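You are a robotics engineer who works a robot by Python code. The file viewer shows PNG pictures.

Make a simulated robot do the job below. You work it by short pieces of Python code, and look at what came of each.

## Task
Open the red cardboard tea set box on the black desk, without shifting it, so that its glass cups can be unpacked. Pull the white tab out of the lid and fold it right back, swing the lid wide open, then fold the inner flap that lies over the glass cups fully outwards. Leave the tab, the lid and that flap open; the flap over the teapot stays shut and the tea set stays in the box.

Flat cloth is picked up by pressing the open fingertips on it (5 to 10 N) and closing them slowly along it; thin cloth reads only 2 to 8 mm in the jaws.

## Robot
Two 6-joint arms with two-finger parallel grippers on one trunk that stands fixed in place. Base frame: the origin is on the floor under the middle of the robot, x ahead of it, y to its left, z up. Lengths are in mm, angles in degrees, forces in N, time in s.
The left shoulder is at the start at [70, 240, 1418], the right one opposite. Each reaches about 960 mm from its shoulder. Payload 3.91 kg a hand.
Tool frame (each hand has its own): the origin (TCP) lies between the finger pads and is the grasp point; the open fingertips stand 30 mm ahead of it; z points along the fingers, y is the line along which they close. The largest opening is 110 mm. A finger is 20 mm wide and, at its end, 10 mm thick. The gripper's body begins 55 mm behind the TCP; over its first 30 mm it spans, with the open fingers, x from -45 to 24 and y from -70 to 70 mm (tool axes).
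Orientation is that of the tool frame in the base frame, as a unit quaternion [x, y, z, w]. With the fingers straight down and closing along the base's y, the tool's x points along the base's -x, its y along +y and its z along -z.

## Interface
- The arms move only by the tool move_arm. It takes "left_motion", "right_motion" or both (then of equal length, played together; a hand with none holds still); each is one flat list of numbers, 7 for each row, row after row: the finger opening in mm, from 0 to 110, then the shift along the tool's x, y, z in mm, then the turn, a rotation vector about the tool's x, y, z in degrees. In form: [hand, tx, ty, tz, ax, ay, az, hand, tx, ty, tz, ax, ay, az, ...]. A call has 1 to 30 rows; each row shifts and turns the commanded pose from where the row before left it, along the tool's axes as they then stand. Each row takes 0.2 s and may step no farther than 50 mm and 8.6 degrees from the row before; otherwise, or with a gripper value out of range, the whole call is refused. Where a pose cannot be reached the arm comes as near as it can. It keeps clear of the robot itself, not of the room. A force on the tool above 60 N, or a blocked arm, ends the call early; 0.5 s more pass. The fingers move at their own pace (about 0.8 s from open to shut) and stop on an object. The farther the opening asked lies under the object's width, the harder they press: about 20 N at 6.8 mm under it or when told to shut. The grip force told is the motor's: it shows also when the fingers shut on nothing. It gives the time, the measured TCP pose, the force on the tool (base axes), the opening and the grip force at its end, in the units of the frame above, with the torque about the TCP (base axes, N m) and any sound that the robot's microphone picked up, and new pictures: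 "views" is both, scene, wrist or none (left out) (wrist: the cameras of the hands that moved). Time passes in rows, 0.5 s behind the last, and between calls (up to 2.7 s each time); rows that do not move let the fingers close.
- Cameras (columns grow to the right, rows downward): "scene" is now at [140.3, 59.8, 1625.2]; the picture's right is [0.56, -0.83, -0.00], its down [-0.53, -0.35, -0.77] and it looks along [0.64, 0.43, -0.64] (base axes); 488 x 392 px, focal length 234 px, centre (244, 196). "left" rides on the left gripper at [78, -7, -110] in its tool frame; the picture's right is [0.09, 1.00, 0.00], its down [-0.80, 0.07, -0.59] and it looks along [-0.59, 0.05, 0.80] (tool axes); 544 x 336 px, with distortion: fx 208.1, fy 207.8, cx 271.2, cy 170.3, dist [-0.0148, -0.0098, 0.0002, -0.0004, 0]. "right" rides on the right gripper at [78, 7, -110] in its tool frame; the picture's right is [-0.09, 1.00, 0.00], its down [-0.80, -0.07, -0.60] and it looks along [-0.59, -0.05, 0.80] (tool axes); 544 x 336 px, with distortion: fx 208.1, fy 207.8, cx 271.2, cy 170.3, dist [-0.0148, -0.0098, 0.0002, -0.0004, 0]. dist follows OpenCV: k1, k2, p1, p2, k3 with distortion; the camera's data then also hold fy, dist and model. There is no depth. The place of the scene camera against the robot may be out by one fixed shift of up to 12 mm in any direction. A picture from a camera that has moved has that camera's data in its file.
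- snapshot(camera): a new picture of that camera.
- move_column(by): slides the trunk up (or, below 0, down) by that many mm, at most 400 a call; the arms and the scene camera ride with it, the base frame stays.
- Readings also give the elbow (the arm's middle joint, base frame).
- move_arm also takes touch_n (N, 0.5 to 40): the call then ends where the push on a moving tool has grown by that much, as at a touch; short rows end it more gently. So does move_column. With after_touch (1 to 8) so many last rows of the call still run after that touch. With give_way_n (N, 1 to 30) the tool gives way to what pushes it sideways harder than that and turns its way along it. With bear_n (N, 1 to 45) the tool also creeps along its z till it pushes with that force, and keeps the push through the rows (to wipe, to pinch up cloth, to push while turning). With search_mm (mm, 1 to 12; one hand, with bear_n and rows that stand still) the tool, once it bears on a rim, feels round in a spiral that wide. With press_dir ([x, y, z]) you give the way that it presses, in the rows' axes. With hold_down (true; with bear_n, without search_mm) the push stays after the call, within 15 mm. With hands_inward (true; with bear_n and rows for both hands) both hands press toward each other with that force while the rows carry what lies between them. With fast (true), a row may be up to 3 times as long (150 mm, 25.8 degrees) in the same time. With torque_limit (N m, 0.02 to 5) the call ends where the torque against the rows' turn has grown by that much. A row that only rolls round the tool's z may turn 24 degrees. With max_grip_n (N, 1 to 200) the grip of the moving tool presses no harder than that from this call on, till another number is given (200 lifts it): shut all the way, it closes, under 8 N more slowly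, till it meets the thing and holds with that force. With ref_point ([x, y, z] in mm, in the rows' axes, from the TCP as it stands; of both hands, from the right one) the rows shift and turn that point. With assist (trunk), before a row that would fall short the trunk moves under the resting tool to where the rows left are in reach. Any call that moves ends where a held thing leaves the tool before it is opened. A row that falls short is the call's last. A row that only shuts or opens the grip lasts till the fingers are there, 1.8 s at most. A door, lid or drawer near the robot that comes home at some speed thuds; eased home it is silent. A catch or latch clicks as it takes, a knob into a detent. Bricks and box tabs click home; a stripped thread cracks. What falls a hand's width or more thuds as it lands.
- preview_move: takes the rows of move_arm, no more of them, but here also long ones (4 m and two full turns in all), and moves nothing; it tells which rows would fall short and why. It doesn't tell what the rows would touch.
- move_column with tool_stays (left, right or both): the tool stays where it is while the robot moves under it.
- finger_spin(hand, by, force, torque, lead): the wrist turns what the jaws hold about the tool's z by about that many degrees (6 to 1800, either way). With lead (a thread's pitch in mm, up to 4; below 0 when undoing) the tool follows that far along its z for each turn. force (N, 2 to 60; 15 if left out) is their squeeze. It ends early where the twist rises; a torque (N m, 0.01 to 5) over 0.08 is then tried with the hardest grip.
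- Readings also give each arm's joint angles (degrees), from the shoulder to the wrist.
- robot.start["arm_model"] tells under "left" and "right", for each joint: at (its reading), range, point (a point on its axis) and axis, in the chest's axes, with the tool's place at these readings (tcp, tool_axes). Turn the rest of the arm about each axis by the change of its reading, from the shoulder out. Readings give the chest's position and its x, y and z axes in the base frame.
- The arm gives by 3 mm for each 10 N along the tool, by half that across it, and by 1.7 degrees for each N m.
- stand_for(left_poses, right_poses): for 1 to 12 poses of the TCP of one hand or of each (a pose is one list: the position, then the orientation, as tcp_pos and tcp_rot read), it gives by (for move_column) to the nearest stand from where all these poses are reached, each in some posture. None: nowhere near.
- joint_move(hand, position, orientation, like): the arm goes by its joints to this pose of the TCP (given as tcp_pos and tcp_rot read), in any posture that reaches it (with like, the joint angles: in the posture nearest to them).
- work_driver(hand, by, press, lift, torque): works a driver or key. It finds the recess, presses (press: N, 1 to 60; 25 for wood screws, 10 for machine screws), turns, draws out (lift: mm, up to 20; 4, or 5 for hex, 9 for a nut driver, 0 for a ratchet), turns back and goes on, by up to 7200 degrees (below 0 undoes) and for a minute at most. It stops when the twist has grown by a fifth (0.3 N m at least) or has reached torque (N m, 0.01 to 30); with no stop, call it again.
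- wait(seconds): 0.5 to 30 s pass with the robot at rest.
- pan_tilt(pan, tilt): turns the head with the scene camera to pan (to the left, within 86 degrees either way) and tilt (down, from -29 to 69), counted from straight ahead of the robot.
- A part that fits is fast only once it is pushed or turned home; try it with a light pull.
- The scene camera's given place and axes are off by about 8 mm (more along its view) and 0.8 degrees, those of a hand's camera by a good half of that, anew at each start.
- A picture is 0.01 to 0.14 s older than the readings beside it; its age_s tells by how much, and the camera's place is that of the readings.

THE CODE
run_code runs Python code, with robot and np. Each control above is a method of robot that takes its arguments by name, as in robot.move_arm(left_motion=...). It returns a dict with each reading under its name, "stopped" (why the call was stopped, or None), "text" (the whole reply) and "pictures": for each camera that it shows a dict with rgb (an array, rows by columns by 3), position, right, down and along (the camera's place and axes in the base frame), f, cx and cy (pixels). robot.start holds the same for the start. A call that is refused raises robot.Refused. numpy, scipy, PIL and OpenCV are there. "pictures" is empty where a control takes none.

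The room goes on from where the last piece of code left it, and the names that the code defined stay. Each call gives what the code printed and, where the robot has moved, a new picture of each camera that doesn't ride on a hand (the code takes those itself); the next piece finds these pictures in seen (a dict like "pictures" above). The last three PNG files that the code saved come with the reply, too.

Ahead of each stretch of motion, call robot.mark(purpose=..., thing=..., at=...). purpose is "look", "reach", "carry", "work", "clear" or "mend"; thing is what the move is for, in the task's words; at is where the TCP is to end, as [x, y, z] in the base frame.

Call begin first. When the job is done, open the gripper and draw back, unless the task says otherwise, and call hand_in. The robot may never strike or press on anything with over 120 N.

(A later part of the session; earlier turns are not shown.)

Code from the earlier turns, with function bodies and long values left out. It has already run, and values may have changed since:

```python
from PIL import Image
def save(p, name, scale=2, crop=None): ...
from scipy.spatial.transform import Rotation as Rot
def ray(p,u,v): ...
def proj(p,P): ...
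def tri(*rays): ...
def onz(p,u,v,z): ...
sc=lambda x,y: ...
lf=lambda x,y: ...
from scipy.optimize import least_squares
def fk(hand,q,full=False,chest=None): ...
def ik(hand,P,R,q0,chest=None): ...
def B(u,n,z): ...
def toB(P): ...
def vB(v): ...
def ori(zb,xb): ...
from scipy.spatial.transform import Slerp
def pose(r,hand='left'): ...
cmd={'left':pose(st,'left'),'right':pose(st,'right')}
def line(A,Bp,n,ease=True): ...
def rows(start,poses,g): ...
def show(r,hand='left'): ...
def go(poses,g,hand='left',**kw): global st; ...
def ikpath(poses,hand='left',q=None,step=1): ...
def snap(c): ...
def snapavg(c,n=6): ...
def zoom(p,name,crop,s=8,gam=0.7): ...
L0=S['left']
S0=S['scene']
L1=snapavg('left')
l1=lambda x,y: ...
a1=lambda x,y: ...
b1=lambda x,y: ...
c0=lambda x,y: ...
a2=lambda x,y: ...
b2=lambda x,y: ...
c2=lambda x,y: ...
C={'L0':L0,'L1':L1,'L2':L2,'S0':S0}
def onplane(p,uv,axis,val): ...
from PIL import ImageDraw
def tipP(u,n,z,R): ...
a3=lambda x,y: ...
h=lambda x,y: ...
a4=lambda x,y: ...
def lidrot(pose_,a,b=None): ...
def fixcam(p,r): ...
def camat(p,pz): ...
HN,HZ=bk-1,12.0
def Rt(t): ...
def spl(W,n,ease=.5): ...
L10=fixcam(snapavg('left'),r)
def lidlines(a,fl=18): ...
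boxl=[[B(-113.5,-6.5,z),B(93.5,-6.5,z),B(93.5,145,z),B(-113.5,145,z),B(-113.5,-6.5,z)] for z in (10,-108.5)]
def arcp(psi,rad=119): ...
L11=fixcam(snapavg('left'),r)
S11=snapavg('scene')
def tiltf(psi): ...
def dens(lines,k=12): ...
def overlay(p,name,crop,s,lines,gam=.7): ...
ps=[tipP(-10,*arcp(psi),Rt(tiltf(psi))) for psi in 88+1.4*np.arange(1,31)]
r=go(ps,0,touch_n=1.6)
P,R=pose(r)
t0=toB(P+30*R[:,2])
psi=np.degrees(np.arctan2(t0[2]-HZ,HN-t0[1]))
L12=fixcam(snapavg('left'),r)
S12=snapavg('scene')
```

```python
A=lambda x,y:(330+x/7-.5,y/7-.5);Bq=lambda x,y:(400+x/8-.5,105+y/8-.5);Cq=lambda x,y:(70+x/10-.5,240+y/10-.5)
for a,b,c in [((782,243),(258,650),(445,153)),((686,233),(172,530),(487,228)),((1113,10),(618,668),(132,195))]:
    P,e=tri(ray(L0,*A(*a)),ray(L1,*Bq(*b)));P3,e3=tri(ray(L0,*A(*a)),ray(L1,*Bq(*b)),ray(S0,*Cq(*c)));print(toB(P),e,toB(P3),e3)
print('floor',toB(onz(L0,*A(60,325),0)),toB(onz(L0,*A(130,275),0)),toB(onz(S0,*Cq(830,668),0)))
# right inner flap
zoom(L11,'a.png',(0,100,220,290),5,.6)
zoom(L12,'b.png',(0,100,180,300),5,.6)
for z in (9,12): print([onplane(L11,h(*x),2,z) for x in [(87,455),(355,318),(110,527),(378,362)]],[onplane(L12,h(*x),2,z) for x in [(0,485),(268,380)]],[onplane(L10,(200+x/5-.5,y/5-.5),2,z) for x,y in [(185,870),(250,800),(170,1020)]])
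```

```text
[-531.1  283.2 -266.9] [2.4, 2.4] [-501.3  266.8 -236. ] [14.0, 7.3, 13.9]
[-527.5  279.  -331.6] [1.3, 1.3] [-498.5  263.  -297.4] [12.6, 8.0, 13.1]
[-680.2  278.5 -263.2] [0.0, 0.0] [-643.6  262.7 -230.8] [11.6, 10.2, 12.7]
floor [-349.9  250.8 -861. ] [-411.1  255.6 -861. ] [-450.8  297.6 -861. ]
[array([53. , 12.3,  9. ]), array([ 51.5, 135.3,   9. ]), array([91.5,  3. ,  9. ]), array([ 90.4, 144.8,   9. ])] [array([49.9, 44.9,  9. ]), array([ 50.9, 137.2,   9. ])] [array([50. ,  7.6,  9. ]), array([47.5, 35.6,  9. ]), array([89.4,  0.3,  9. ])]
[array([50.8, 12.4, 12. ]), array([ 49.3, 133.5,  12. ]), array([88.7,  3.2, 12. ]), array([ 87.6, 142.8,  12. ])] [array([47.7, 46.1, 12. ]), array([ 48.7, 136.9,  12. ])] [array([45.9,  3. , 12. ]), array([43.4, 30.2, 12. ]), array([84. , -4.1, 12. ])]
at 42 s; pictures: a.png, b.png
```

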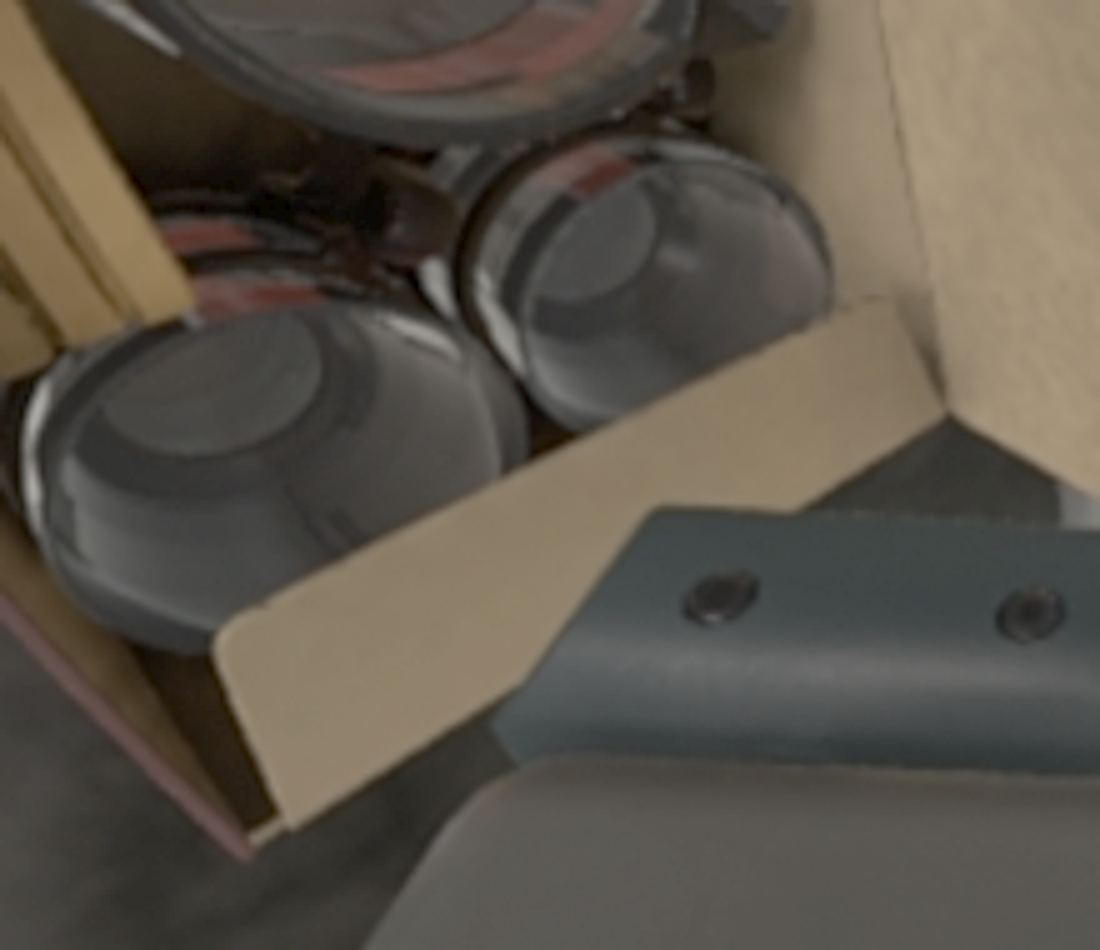

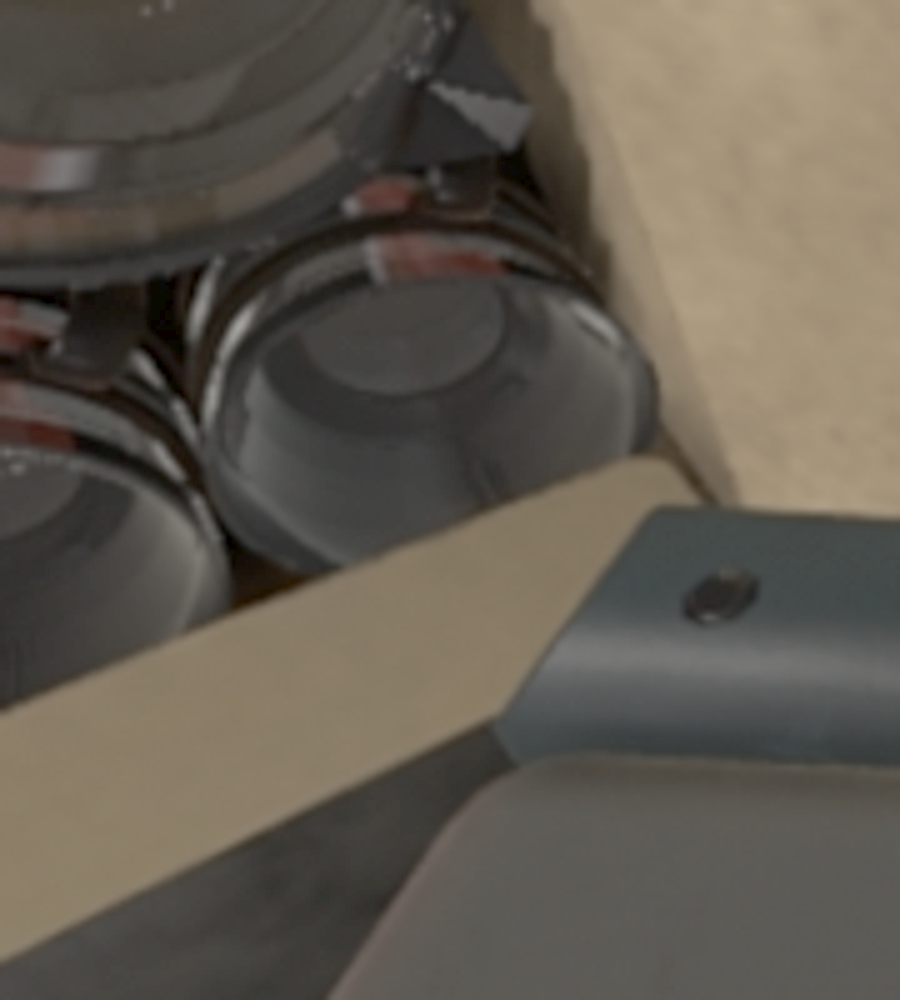

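```python
ps=[tipP(-10,*arcp(psi),Rt(tiltf(psi))) for psi in 130+1.35*np.arange(1,18)]
print(robot.preview_move(left_motion=rows(cmd['left'],ps,0))['text'])
robot.mark(purpose='work',thing='lid',at=ps[-1][0].tolist())
r=go(ps,0,touch_n=1.6)
P,R=pose(r);t0=toB(P+30*R[:,2]);psi=np.degrees(np.arctan2(t0[2]-HZ,HN-t0[1]));print(t0,psi)
L13=fixcam(snapavg('left'),r);C['L13']=L13
overlay(L13,'left.png',(0,0,544,336),2,lidlines(psi+1,20)+boxl)
S13=snapavg('scene');zoom(S13,'s.png',(160,180,270,290),8)
```

```text
every row is in reach
t 45.5 stopped stopped in row 16 (left hand): the force on the tool changed by as much as was asked; the commanded pose now lies on the row's line, as far along as the tool got
 tcpB [-10.  225.3  96.7] z [-0.002, 0.67, -0.743] x [-1.0, 0.001, 0.003]
 F(B) [-0.1 -0.8  0.3] T [0.01, 0.0, -0.04] w 0.0 grip 7.1 q [26.9, 32.0, 0.0, 59.5, 4.3, -54.5, -52.9] chest [4.6, 1.4, 1417.7]
 extra {"left joints allow a turn about the tool's z of": [120.0, -220.0], 'stopped in row 16 (left hand)': "the force on the tool changed by as much as was asked; the commanded pose now lies on the row's line, as far along as the tool got"}
 err [-0. -5.  8.]
[-10.1 245.4  74.4] 148.3640543237396
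at 46 s; pictures: scene, left.png, s.png
```

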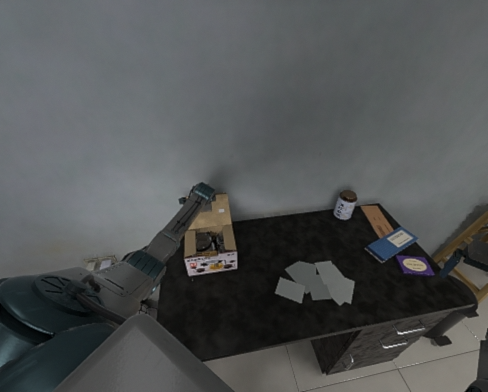

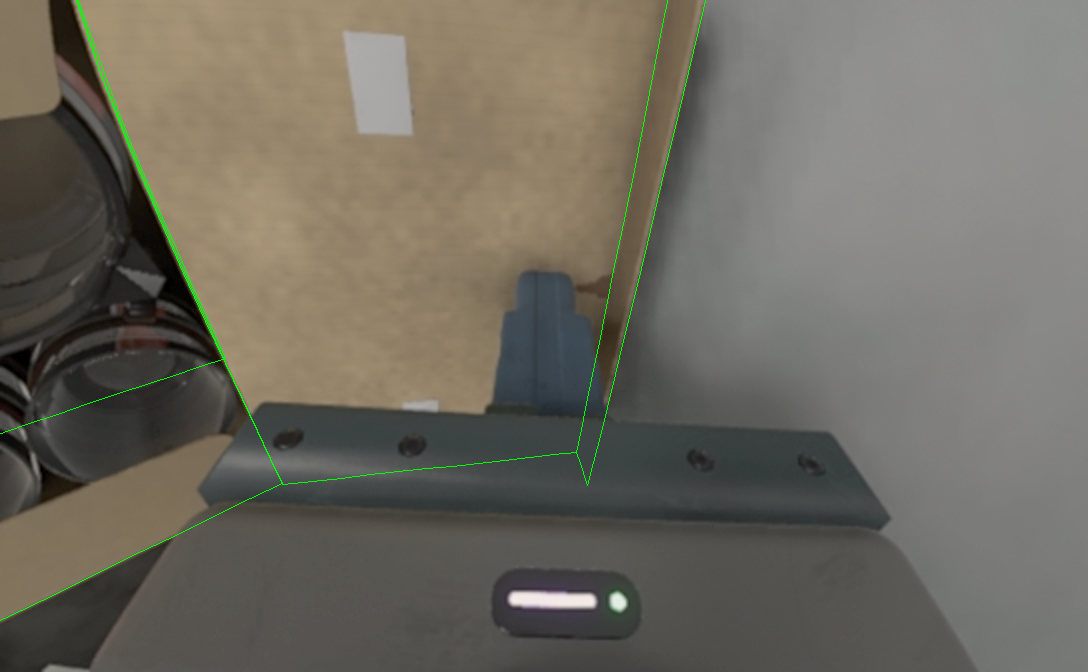

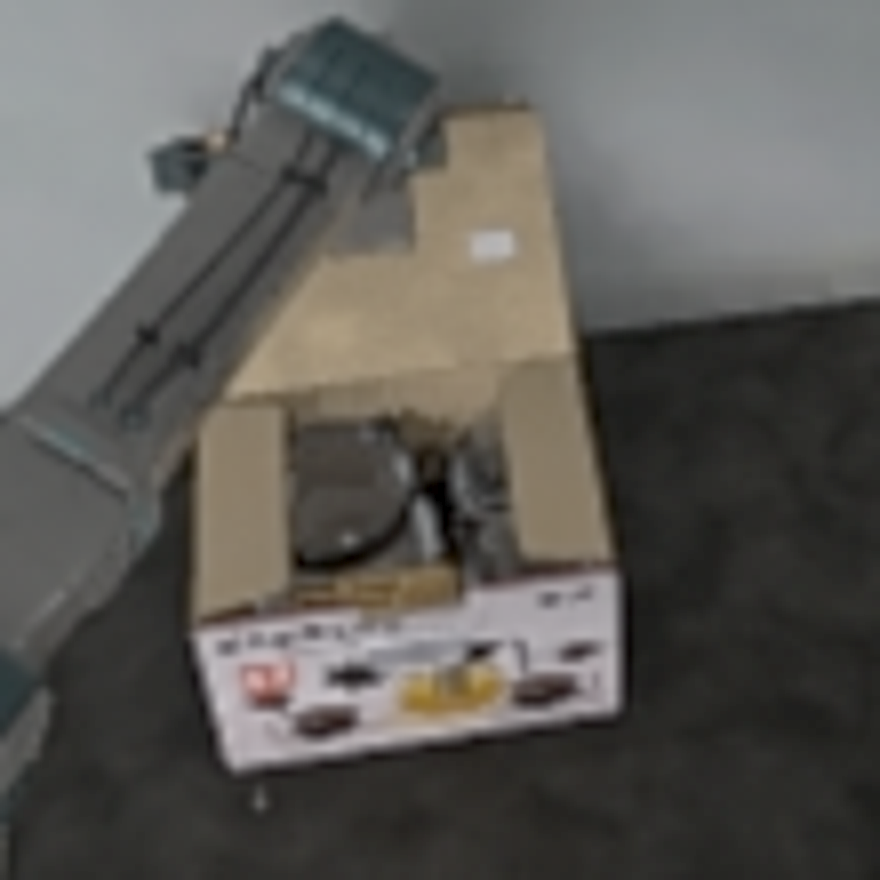

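```python
cmd['left']=tipP(-10,*arcp(148.3),Rt(tiltf(148.3)))
q5=lambda x,y:(x/5-.5,100+y/5-.5)
def fitc(data,x0):
    def f(x):
        return np.array([np.linalg.norm(onplane(p,uv,2,x[2])[:2]-x[:2])-x[3] for p,uvs in data for uv in uvs])
    s=least_squares(f,x0);return s.x,np.round(s.fun,1)
rear=fitc([(L11,[q5(*a) for a in [(832,270),(800,190),(740,158),(530,300),(540,390),(590,428)]]),(L12,[q5(*a) for a in [(205,440),(240,520),(320,574),(657,400),(610,312),(450,272),(280,320)]])],[50,105,-15,30])
front=fitc([(L11,[q5(*a) for a in [(45,540),(90,615),(190,652),(525,440),(490,360),(400,310),(280,305),(120,380),(60,460)]]),(L12,[q5(*a) for a in [(230,590),(200,520),(130,465),(50,448)]])],[50,40,-15,30])
pot=fitc([(L11,[h(*a) for a in [(35,130),(70,185),(150,215),(230,190),(262,130),(240,90)]]),(L12,[h(*a) for a in [(165,190),(120,245),(50,268),(0,270),(150,130)]])],[-40,85,-5,45])
print(rear,front,pot,sep='\n')
def circ(x): return [B(x[0]+x[3]*np.cos(t),x[1]+x[3]*np.sin(t),x[2]) for t in np.linspace(0,2*np.pi,25)]
cl=[circ(rear[0]),circ(front[0]),circ(pot[0])]
overlay(L11,'a.png',(0,30,220,290),4,cl,.6)
overlay(L10,'b.png',(200,20,320,215),5,cl,.6)
overlay(L13,'c.png',(0,20,200,290),4,cl,.6)
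for nm,rs in [('flap front',[ray(L11,*q5(213,640)),ray(L10,200+183/5-.5,868/5-.5)]),('flap rear',[ray(L11,*q5(880,288)),ray(L12,*q5(655,445)),ray(L13,*h(230,432))]),('hinge front',[ray(L11,*q5(292,830)),ray(L10,200+172/5-.5,1022/5-.5)])]:
    P,e=tri(*rs);print(nm,toB(P),e)
```

```text
(array([ 54. , 108.8, -24.7,  34.5]), array([-0.1, -0.1, -0.2, -1.3,  0.5,  0.4,  0.3, -0.8,  0.2, -0.2,  0.3,
       -0.1,  1. ]))
(array([ 58.4,  35.3, -27.7,  35.3]), array([-0. ,  0.4,  0.5,  0.1, -0.4,  0.2,  0.4, -0.6, -0.8, -0.8, -0.4,
        1.2,  0.3]))
(array([-45.2,  94.1, -41.4,  41.2]), array([-0.2, -0.2, -3.5, -5.2,  1.7, -1.8,  2.2,  1. ,  1.9,  3.4,  0.6]))
flap front [54.4 11.9  5.9] [0.8, 0.8]
flap rear [ 51.4 135.7   6.8] [0.9, 1.0, 1.8]
hinge front [95.7  3.9  7.6] [1.3, 1.3]
at 46 s; pictures: a.png, b.png, c.png
```

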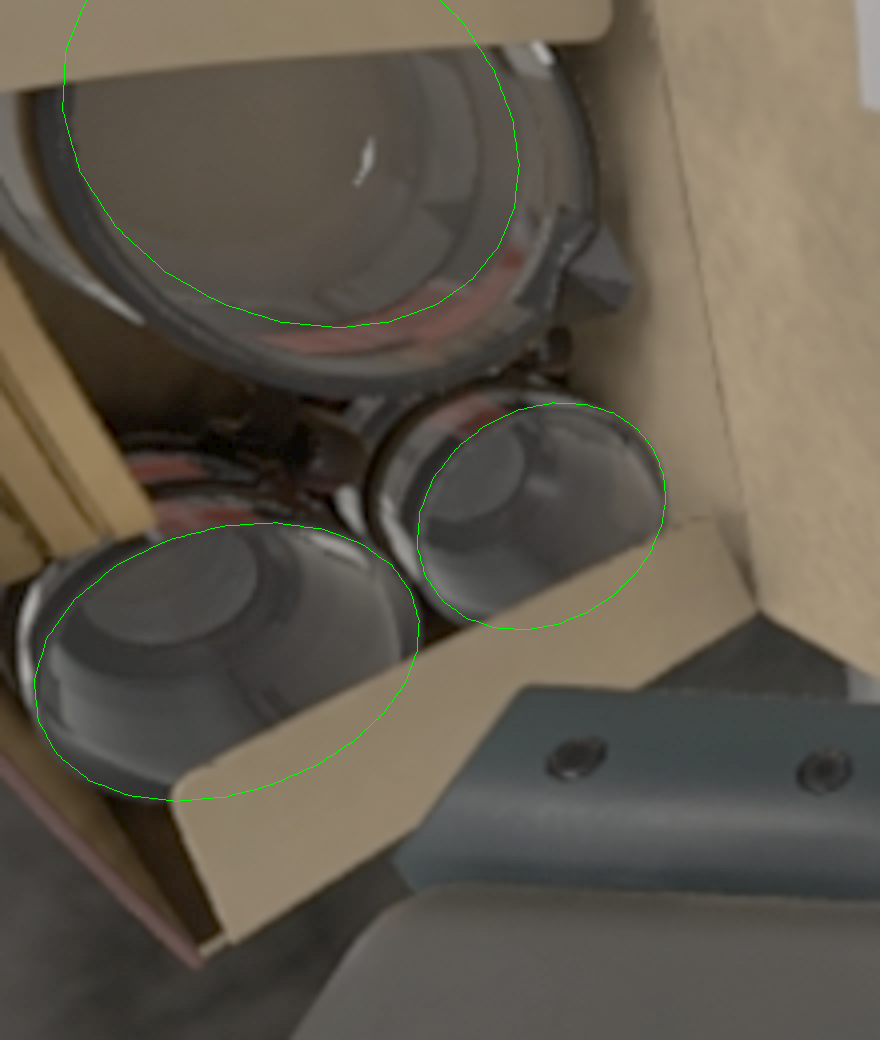

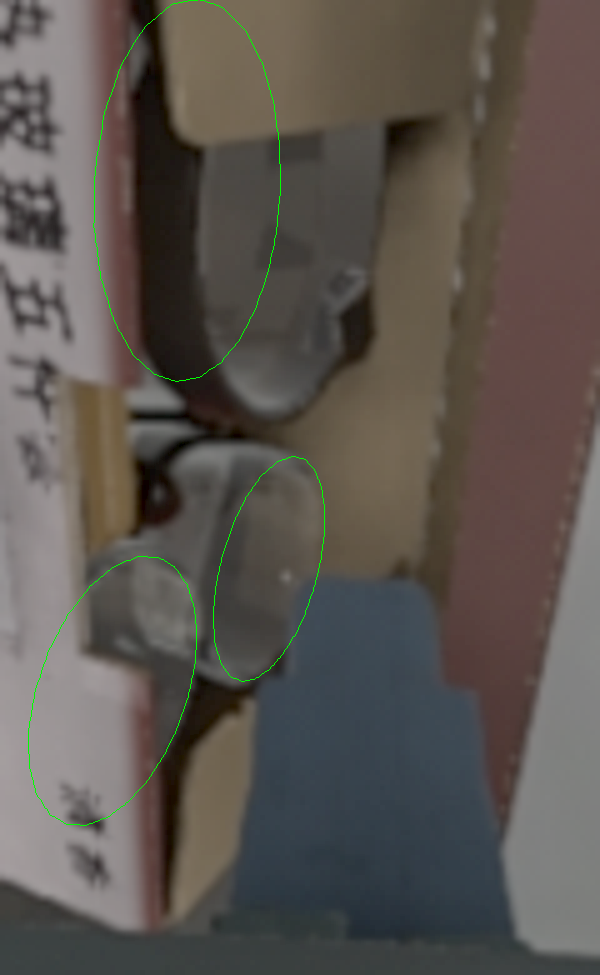

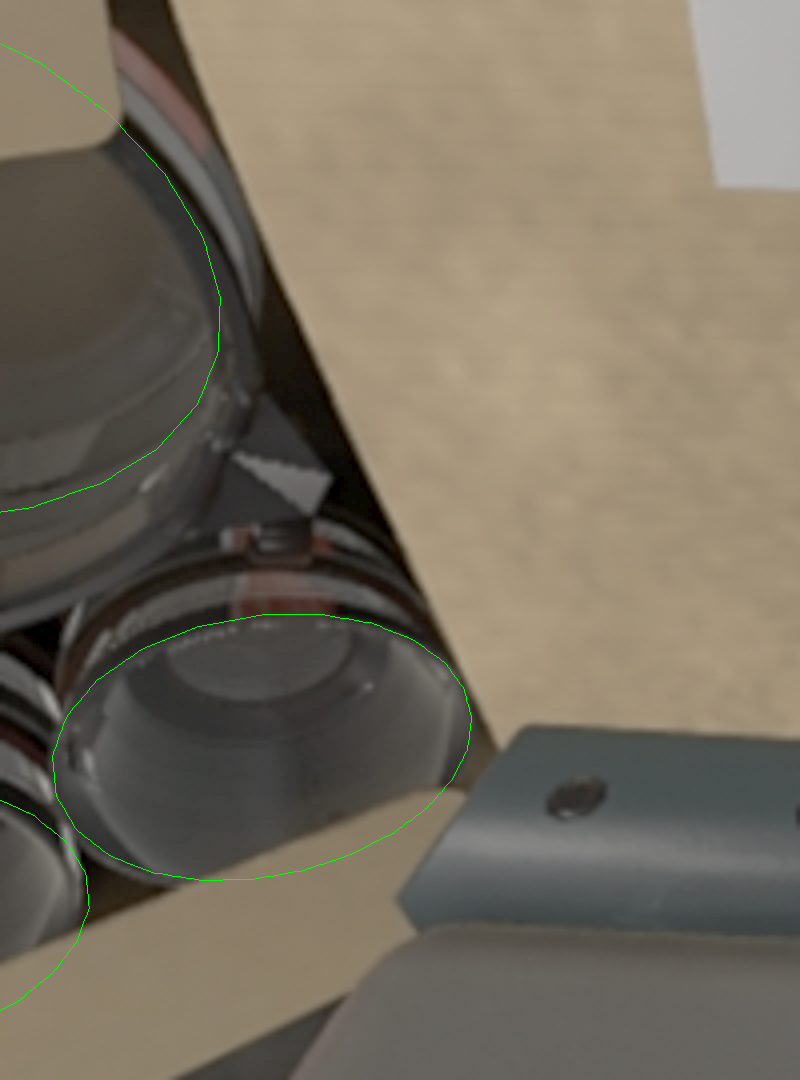

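```python
def Ru(t): t=np.radians(t); return ori((np.sin(t),0,-np.cos(t)),(0,-1,0))
P,R=cmd['left'];t0=toB(P+30*R[:,2])
W,s=spl([t0,(-10,228,92),(-8,190,100),(-2,140,88),(6,95,60),(14,75,34),(24.6,72,18.5)],15)
sl=Slerp([0,1],Rot.from_matrix([R,Ru(40)]))
ps=[tipP(*w,sl(min(k,1)).as_matrix()) for w,k in zip(W,s)]
q=ikpath(ps,step=2)
ikpath([tipP(51,72,-13,Ru(40)),tipP(80,72,38,Ru(35)),tipP(122,72,12,Ru(10)),tipP(110,72,-25,Ru(0))],q=q)
pv=robot.preview_move(left_motion=rows(cmd['left'],ps,0))['text'];print(pv)
print(np.linalg.norm(np.array(rows(cmd['left'],ps,0)).reshape(-1,7)[:,4:],axis=1))
```

```text
0 [-10.1 220.5 104.6] [ 28.   32.3   0.   59.4   6.7 -57.5 -50.9] 0.0 elbow [ 250.2  458.6 1121.7]
2 [-10.3 204.  121.4] [ 28.1  34.    0.   63.1  13.6 -66.8 -42.7] 0.0 elbow [ 247.8  468.8 1128.1]
4 [-10.  175.7 127.3] [ 26.8  36.    0.   66.8  23.1 -75.  -30.6] 0.0 elbow [ 237.7  480.5 1131.6]
6 [ -9.  144.8 121.3] [ 24.5  38.2   0.   68.8  35.  -79.2 -16.5] 0.0 elbow [ 221.7  492.9 1133.4]
8 [ -7.7 115.7 106.2] [ 20.9  40.2   0.   69.4  48.2 -78.6  -2.9] 0.0 elbow [ 200.5  503.9 1132.9]
10 [-6.8 90.6 84.2] [ 16.6  41.4   0.   68.6  60.9 -74.4   7.7] 0.0 elbow [ 177.4  510.4 1129.4]
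12 [-3.4 75.1 59.7] [ 13.9  41.    0.   65.7  71.  -69.4  13.6] 0.0 elbow [ 164.   508.4 1123. ]
14 [ 5.3 72.  41.5] [ 14.1  39.5   0.   61.2  77.3 -66.4  15.8] 0.0 elbow [ 166.7  500.1 1116.4]
0 [31.7 72.  10. ] [ 18.   34.9   0.   54.6  73.7 -65.1  12.2] 0.0 elbow [ 192.9  474.1 1104.9]
1 [62.8 72.  62.6] [ 19.9  34.6   0.   64.1  63.7 -71.4  24.9] 0.0 elbow [ 203.8  472.1 1107.8]
2 [116.8  72.   41.5] [ 32.6  22.3   0.   55.2  27.2 -84.5  32.1] 0.0 elbow [ 291.1  395.3 1109.6]
3 [110.  72.   5.] [ 36.3  19.1   0.   45.2  15.4 -83.2  31.6] 0.0 elbow [ 315.4  373.5 1117.7]
every row is in reach
[4.6 5.9 7.  8.  8.7 9.2 9.5 9.6 9.5 9.2 8.7 8.  7.  5.9 4.6]
at 46 s; pictures: scene
```

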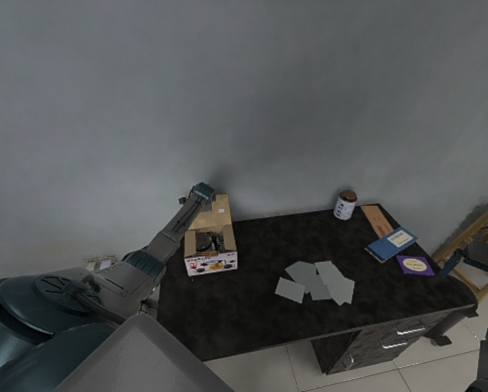

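```python
W,s=spl([t0,(-10,228,92),(-8,190,100),(-2,140,88),(6,95,60),(14,75,34),(24.6,72,18.5)],18)
ps=[tipP(*w,sl(min(k,1)).as_matrix()) for w,k in zip(W,s)]
robot.mark(purpose='reach',thing='inner flap over the glass cups',at=ps[-1][0].tolist())
r=go(ps,0)
L14=fixcam(snapavg('left'),r);C['L14']=L14
FU,FZ,FL=91.5,9,40.5
def flaplines(a):
    a=np.radians(a);e=(FU-FL*np.cos(a),FZ+FL*np.sin(a))
    return [[B(FU,3,FZ),B(e[0],12,e[1]),B(e[0],136,e[1]),B(FU,143,FZ),B(FU,3,FZ)]]
overlay(L14,'left.png',(0,0,544,336),2,lidlines(149,20)+boxl+flaplines(0)+cl[:2])
zoom(L14,'a.png',(160,40,380,215),6)
S14=snapavg('scene');zoom(S14,'s.png',(160,180,270,290),8)
```

```text
t 49.6 stopped None
 tcpB [ 4.9 71.5 42.6] z [0.643, -0.004, -0.766] x [-0.001, -1.0, 0.004]
 F(B) [-0.1 -1.   0.5] T [0.03, 0.03, -0.02] w 0.0 grip 7.6 q [13.3, 39.9, 0.0, 62.4, 77.7, -66.4, 16.4] chest [4.0, 1.7, 1417.7]
 extra {"left joints allow a turn about the tool's z of": [180.0, -150.0]}
 err [-0.4 -0.5  1.1]
at 50 s; pictures: scene, left.png, a.png, s.png
```

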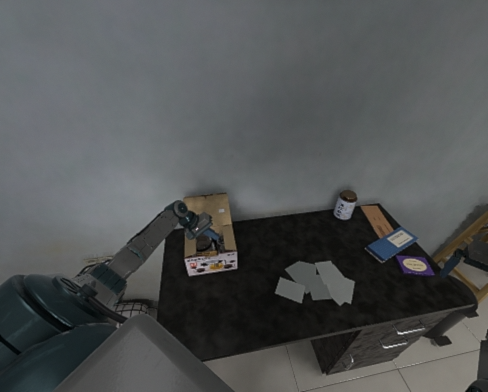

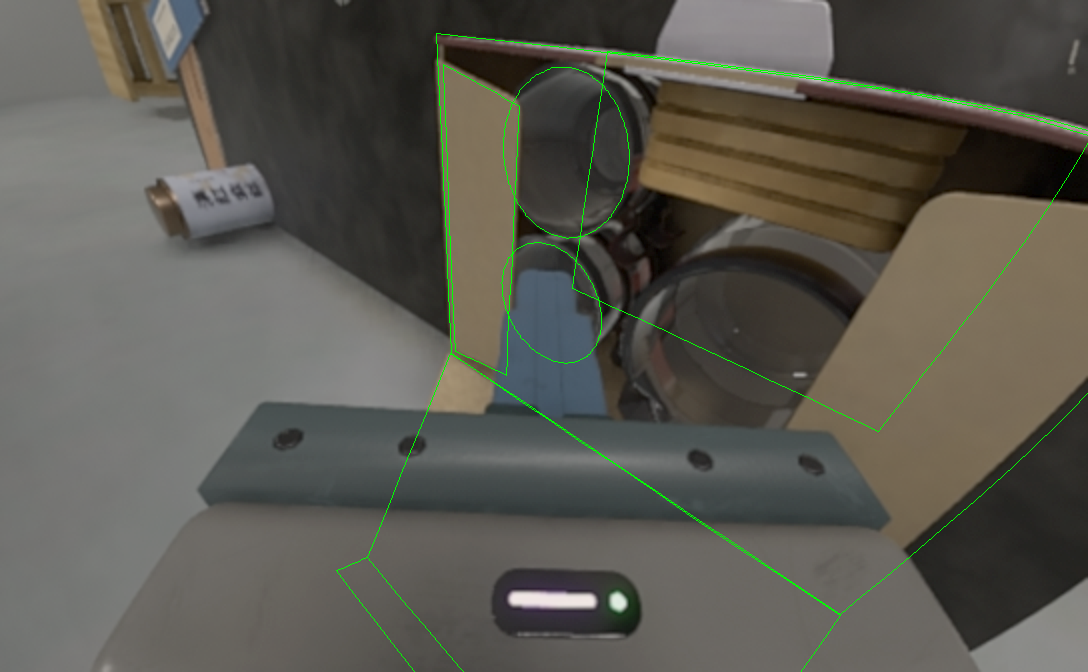

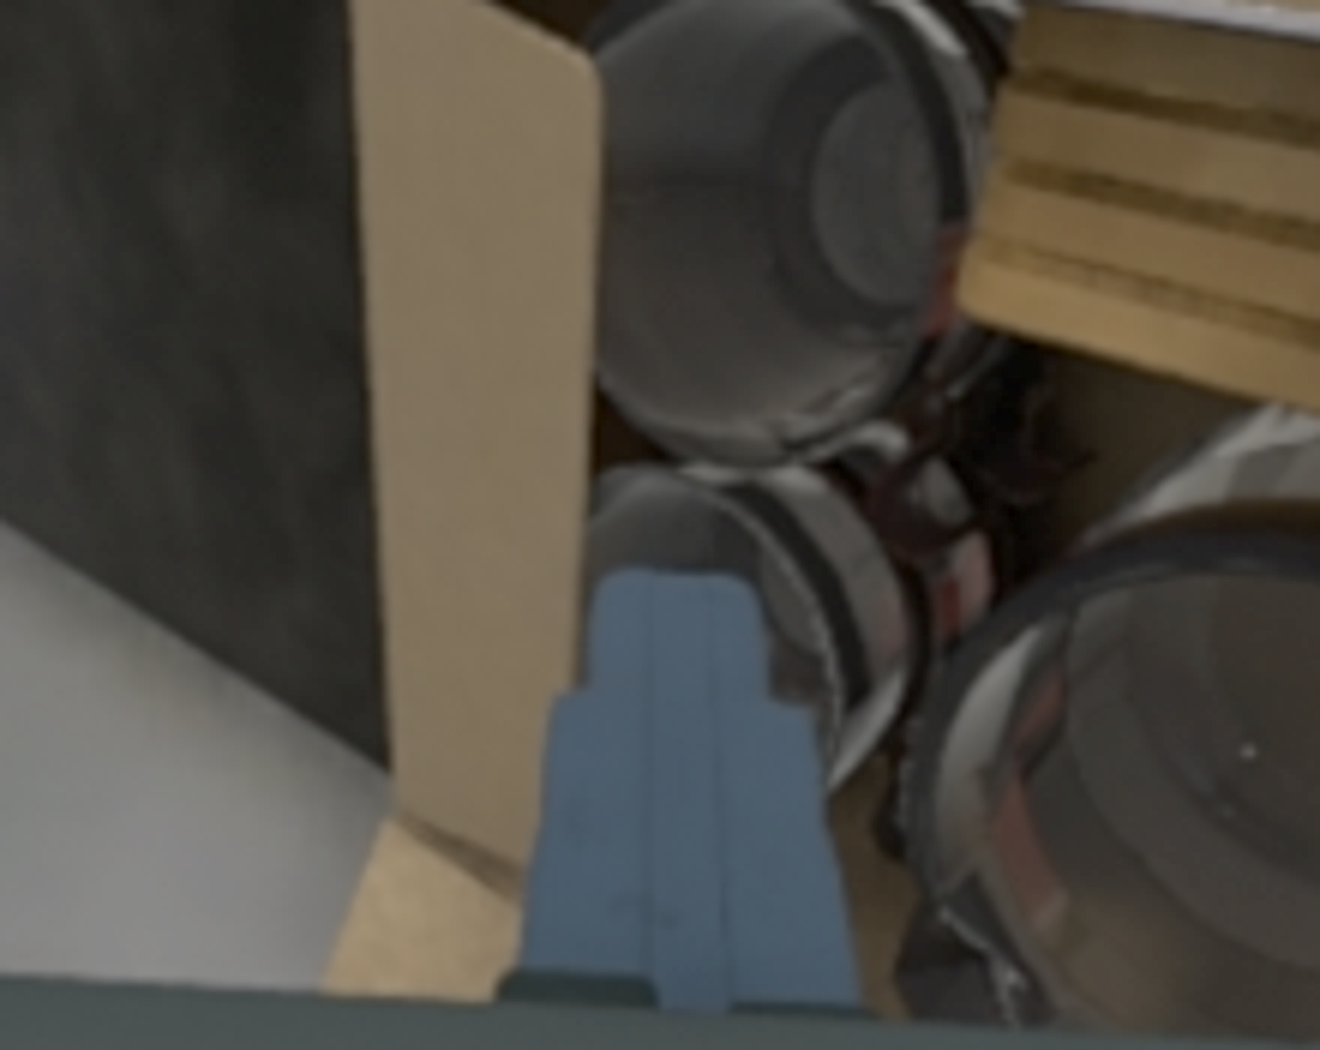

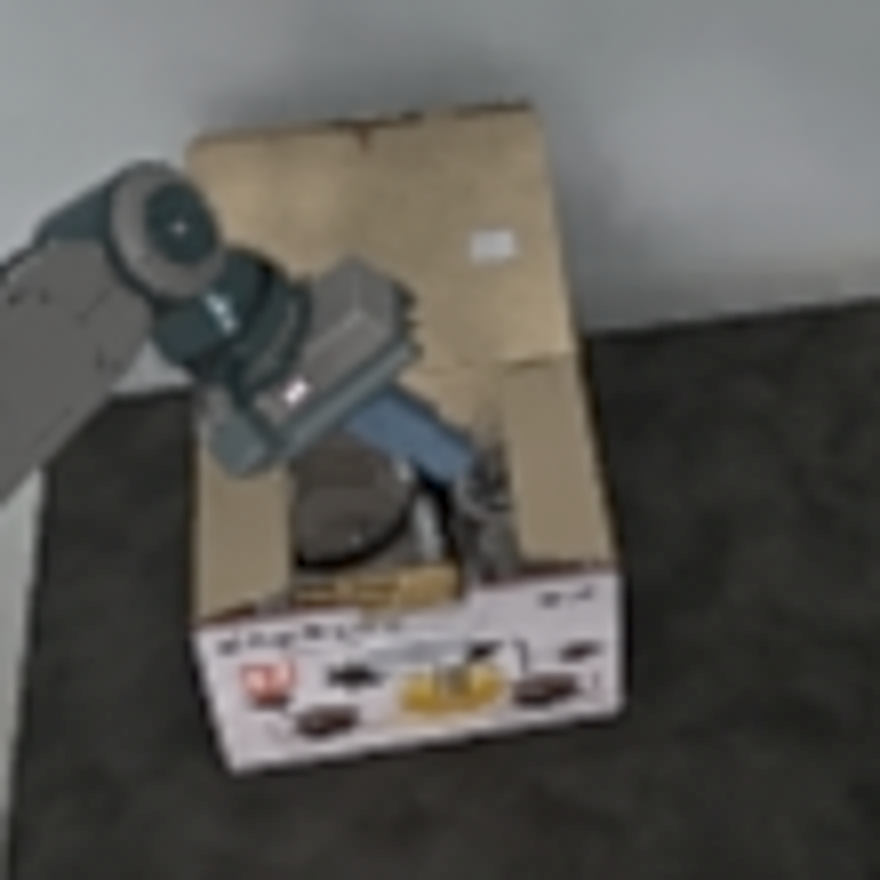

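```python
def dm(t): t=np.radians(t); return np.array([np.sin(t),-np.cos(t)]),np.array([np.cos(t),np.sin(t)])
def flaptip(a,t,rt):
    ar=np.radians(a);e=np.array([-np.cos(ar),np.sin(ar)]);p=np.array([np.sin(ar),np.cos(ar)]);d,m=dm(t)
    sup=max((-3*d+s*6.5*m)@p for s in (1,-1))+3
    return np.array([FU,FZ])+rt*e-sup*p
ft=lambda a:np.interp(a,[50,100,180,220],[40,32,8,0])
fr=lambda a:np.interp(a,[50,100,150,180,270],[28,24,28,31,33])
E=lambda a:np.array([FU-FL*np.cos(np.radians(a)),FZ+FL*np.sin(np.radians(a))])
pts=[((30,12),40),((37.5,3),40),((44.5,-5.3),40),((49.5,-11.2),40),((51.5,-12.5),40),((51.7,-9),40)]
pts+=[(np.array([51.7,-7.8])+E(a)-E(0),40) for a in (5,12,20,28)]
pts+=[((59.5,16.5),40),((63,21),40)]
pts+=[(flaptip(a,ft(a),fr(a)),ft(a)) for a in (53,64,75,86,97,106,112)]
for p,t in pts: print(np.array(p),round(t,1))
ps=[tipP(p[0],72,p[1],Ru(t)) for p,t in pts]
pv=robot.preview_move(left_motion=rows(cmd['left'],ps,0))['text'];print(pv)
robot.mark(purpose='work',thing='inner flap over the glass cups',at=ps[-1][0].tolist())
r=go(ps,0,touch_n=2.5)
L15=fixcam(snapavg('left'),r);C['L15']=L15
overlay(L15,'left.png',(0,0,544,336),2,boxl+flaplines(112)+cl[:2])
S15=snapavg('scene');zoom(S15,'s.png',(160,180,270,290),8)
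```

```text
[30 12] 40
[37.5  3. ] 40
[44.5 -5.3] 40
[ 49.5 -11.2] 40
[ 51.5 -12.5] 40
[51.7 -9. ] 40
[51.9 -4.3] 40
[52.6  0.6] 40
[54.1  6.1] 40
[56.4 11.2] 40
[59.5 16.5] 40
[63 21] 40
[67.3 25.5] 39.5
[71.9 29.3] 37.8
[77. 32.] 36.0
[82.7 33.6] 34.2
[88.4 33.8] 32.5
[93.1 34. ] 30.2
[96.4 34. ] 28.4
every row is in reach
t 55.1 stopped None
 tcpB [81.7 71.8 59.9] z [0.477, -0.002, -0.879] x [0.002, -1.0, 0.003]
 F(B) [-0.5  0.9 -0.1] T [-0.01, -0.01, -0.03] w 0.0 grip 7.6 q [22.7, 31.6, 0.0, 64.8, 53.6, -76.0, 29.2] chest [4.6, 0.9, 1417.7]
 extra {"left joints allow a turn about the tool's z of": [200.0, -140.0]}
 err [-0.4 -0.2 -0.4]
at 55 s; pictures: scene, left.png, s.png
```

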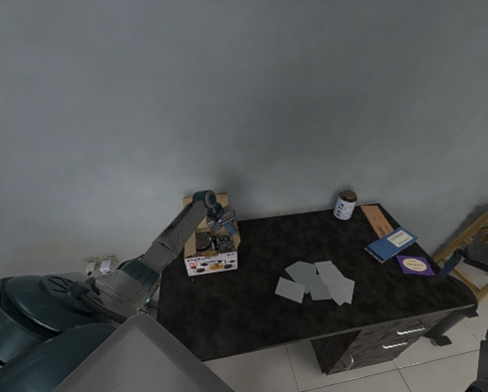

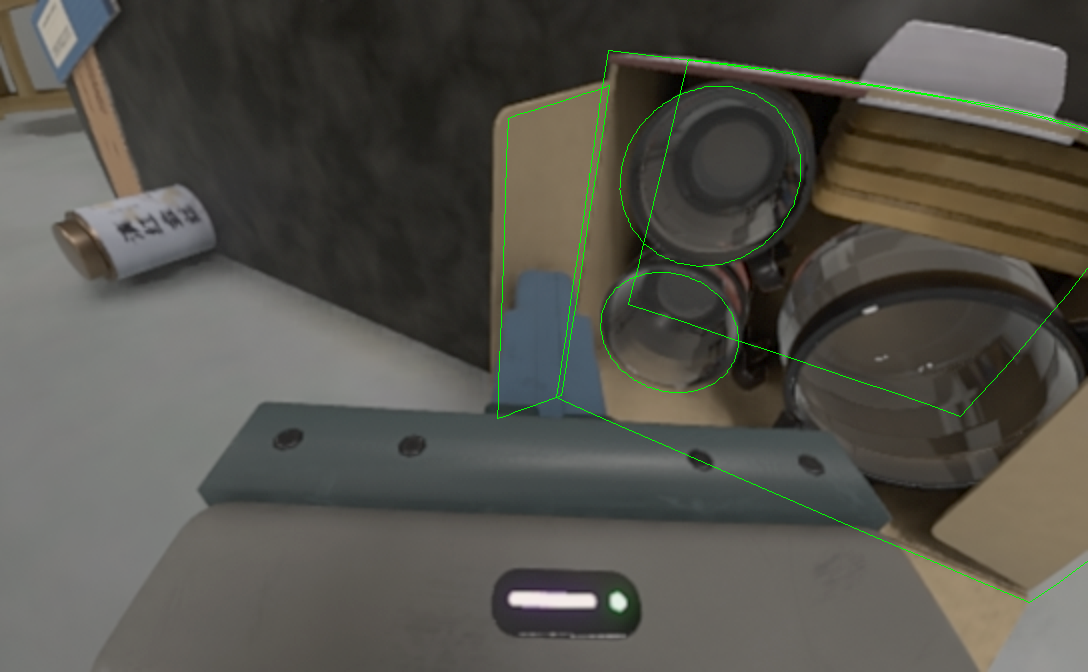

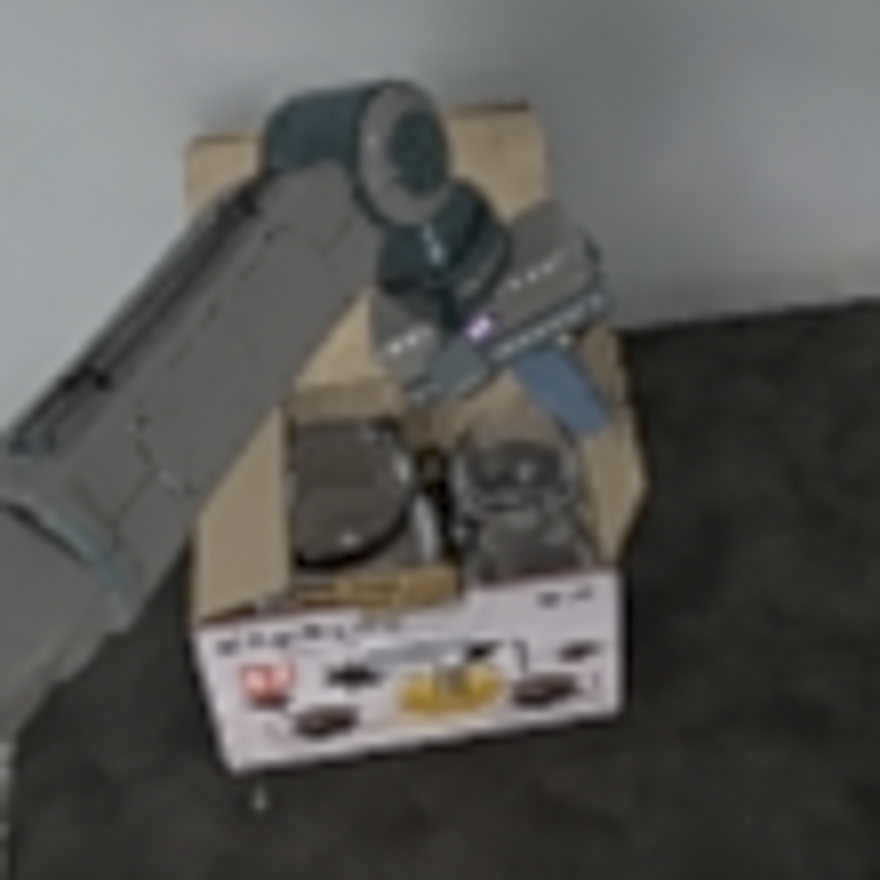

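```python
Aa=112+4.0*np.arange(1,31)
pts=[(flaptip(a,ft(a),fr(a)),ft(a)) for a in Aa]
ps=[tipP(p[0],72,p[1],Ru(t)) for p,t in pts]
pv=robot.preview_move(left_motion=rows(cmd['left'],ps,0))['text'];print(pv)
robot.mark(purpose='work',thing='inner flap over the glass cups',at=ps[16][0].tolist())
r=go(ps,0,touch_n=2)
P,R=pose(r);i=int(np.argmin([np.linalg.norm(p[0]-P) for p in ps]));print(i,Aa[i],toB(P+30*R[:,2]))
L16=fixcam(snapavg('left'),r);C['L16']=L16
overlay(L16,'left.png',(0,0,544,336),2,boxl+flaplines(Aa[i])+cl[:2])
S16=snapavg('scene');zoom(S16,'s.png',(160,180,270,290),8)
```

```text
every row is in reach
t 57.8 stopped stopped in row 11 (left hand): the force on the tool changed by as much as was asked; the commanded pose now lies on the row's line, as far along as the tool got
 tcpB [105.7  72.9  54.2] z [0.297, -0.012, -0.955] x [-0.002, -1.0, 0.012]
 F(B) [ 0.  -1.6  0.9] T [-0.01, -0.03, 0.0] w 0.0 grip 7.4 q [28.5, 26.2, 0.0, 61.2, 37.6, -83.3, 32.1] chest [4.6, 1.0, 1417.7]
 extra {"left joints allow a turn about the tool's z of": [200.0, -140.0], 'stopped in row 11 (left hand)': "the force on the tool changed by as much as was asked; the commanded pose now lies on the row's line, as far along as the tool got"}
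 err [-10.5   0.9  36.7]
8 148.0 [114.6  72.6  25.6]
at 58 s; pictures: scene, left.png, s.png
```

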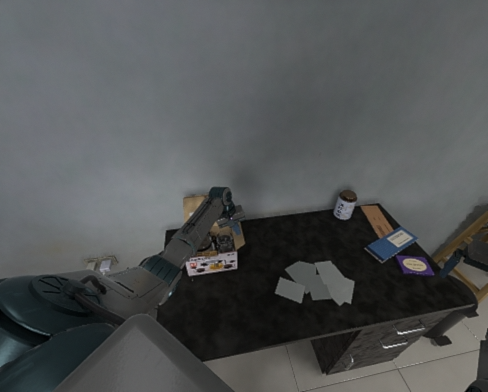

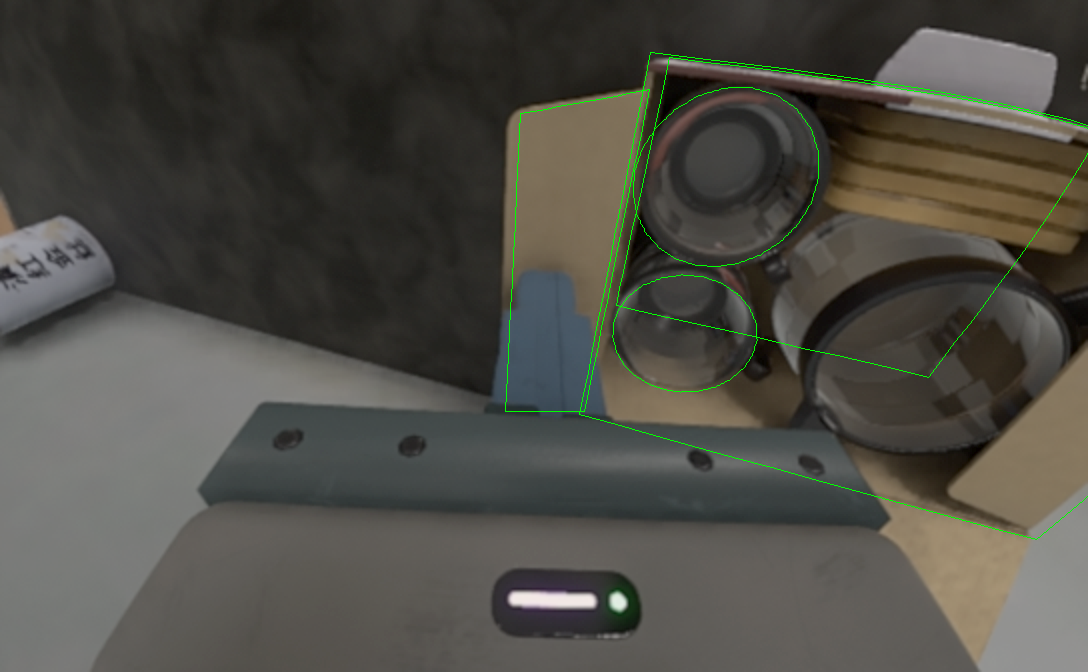

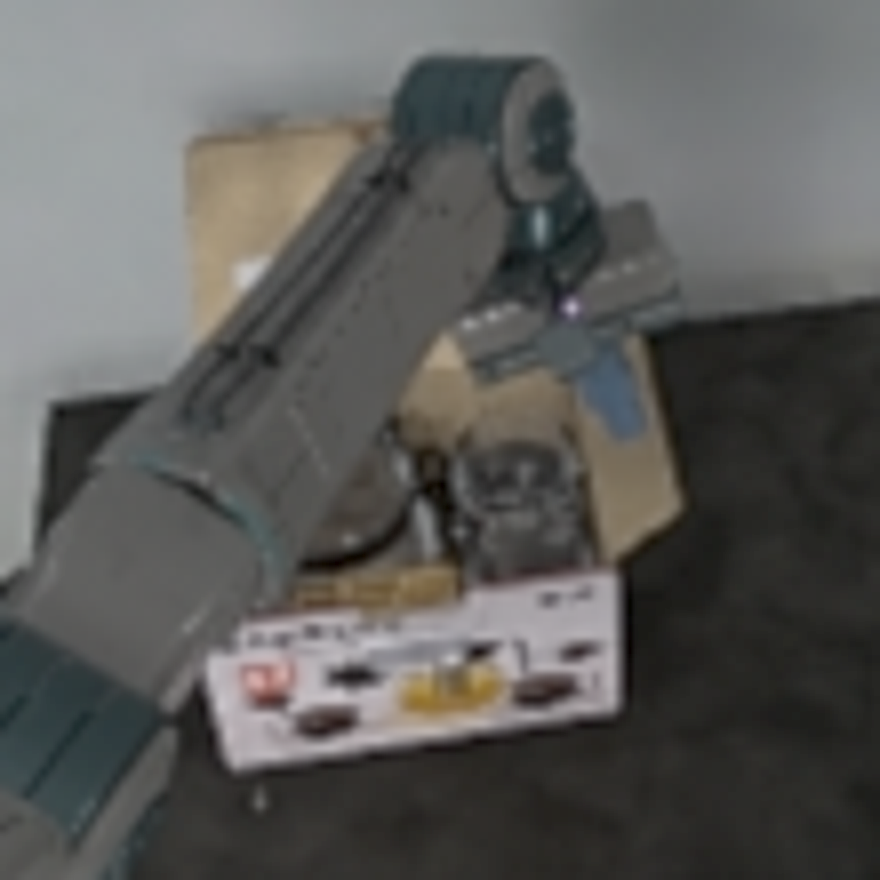

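```python
cmd['left']=ps[8]
P,R=cmd['left'];t0=toB(P+30*R[:,2])
W,s=spl([t0,(104,70,58),(75,40,115),(20,-40,175)],9)
sl=Slerp([0,1],Rot.from_matrix([R,ori((0,.15,-1),(0,-1,0))]))
ps=[tipP(*w,sl(min(k,1)).as_matrix()) for w,k in zip(W,s)]
g=[0,0,15,40,65,90,110,110,110]
pv=robot.preview_move(left_motion=rows(cmd['left'],ps,g))['text'];print(pv)
assert 'every row' in pv
robot.mark(purpose='clear',thing='inner flap over the glass cups',at=ps[-1][0].tolist())
r=go(ps,g,max_grip_n=200)
L17=fixcam(snapavg('left'),r);C['L17']=L17
FL=44.5
def tablines(th):
    out=[];c,s_=np.cos(np.radians(th)),np.sin(np.radians(th));H=np.array([-6.7,-3]);M=np.array([[c,-s_],[s_,c]])
    e=H+M@(np.array([-17,14.7])-H);t=H+M@(np.array([0,23])-H)
    return [[B(-35,*H),B(-35,*e),B(-29.5,*t),B(12.5,*t),B(18,*e),B(18,*H)]]
overlay(L17,'a.png',(170,60,390,215),6,boxl+flaplines(149)+tablines(149))
zoom(L17,'b.png',(170,60,390,215),6)
S17=snapavg('scene');zoom(S17,'s.png',(160,180,270,290),8)
```

```text
every row is in reach
t 60.5 stopped None
 tcpB [ 23.1 -44.  205.8] z [-0.015, 0.147, -0.989] x [-0.005, -0.989, -0.146]
 F(B) [ 0.4 -0.9 -0.1] T [0.01, 0.0, -0.02] w 109.7 grip 0.1 q [14.9, 34.0, 0.0, 107.9, 29.9, -115.0, 52.3] chest [4.2, 1.0, 1417.7]
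 extra {"left joints allow a turn about the tool's z of": [220.0, -120.0]}
 err [3.1 0.5 1.1]
at 61 s; pictures: scene, a.png, b.png, s.png
```

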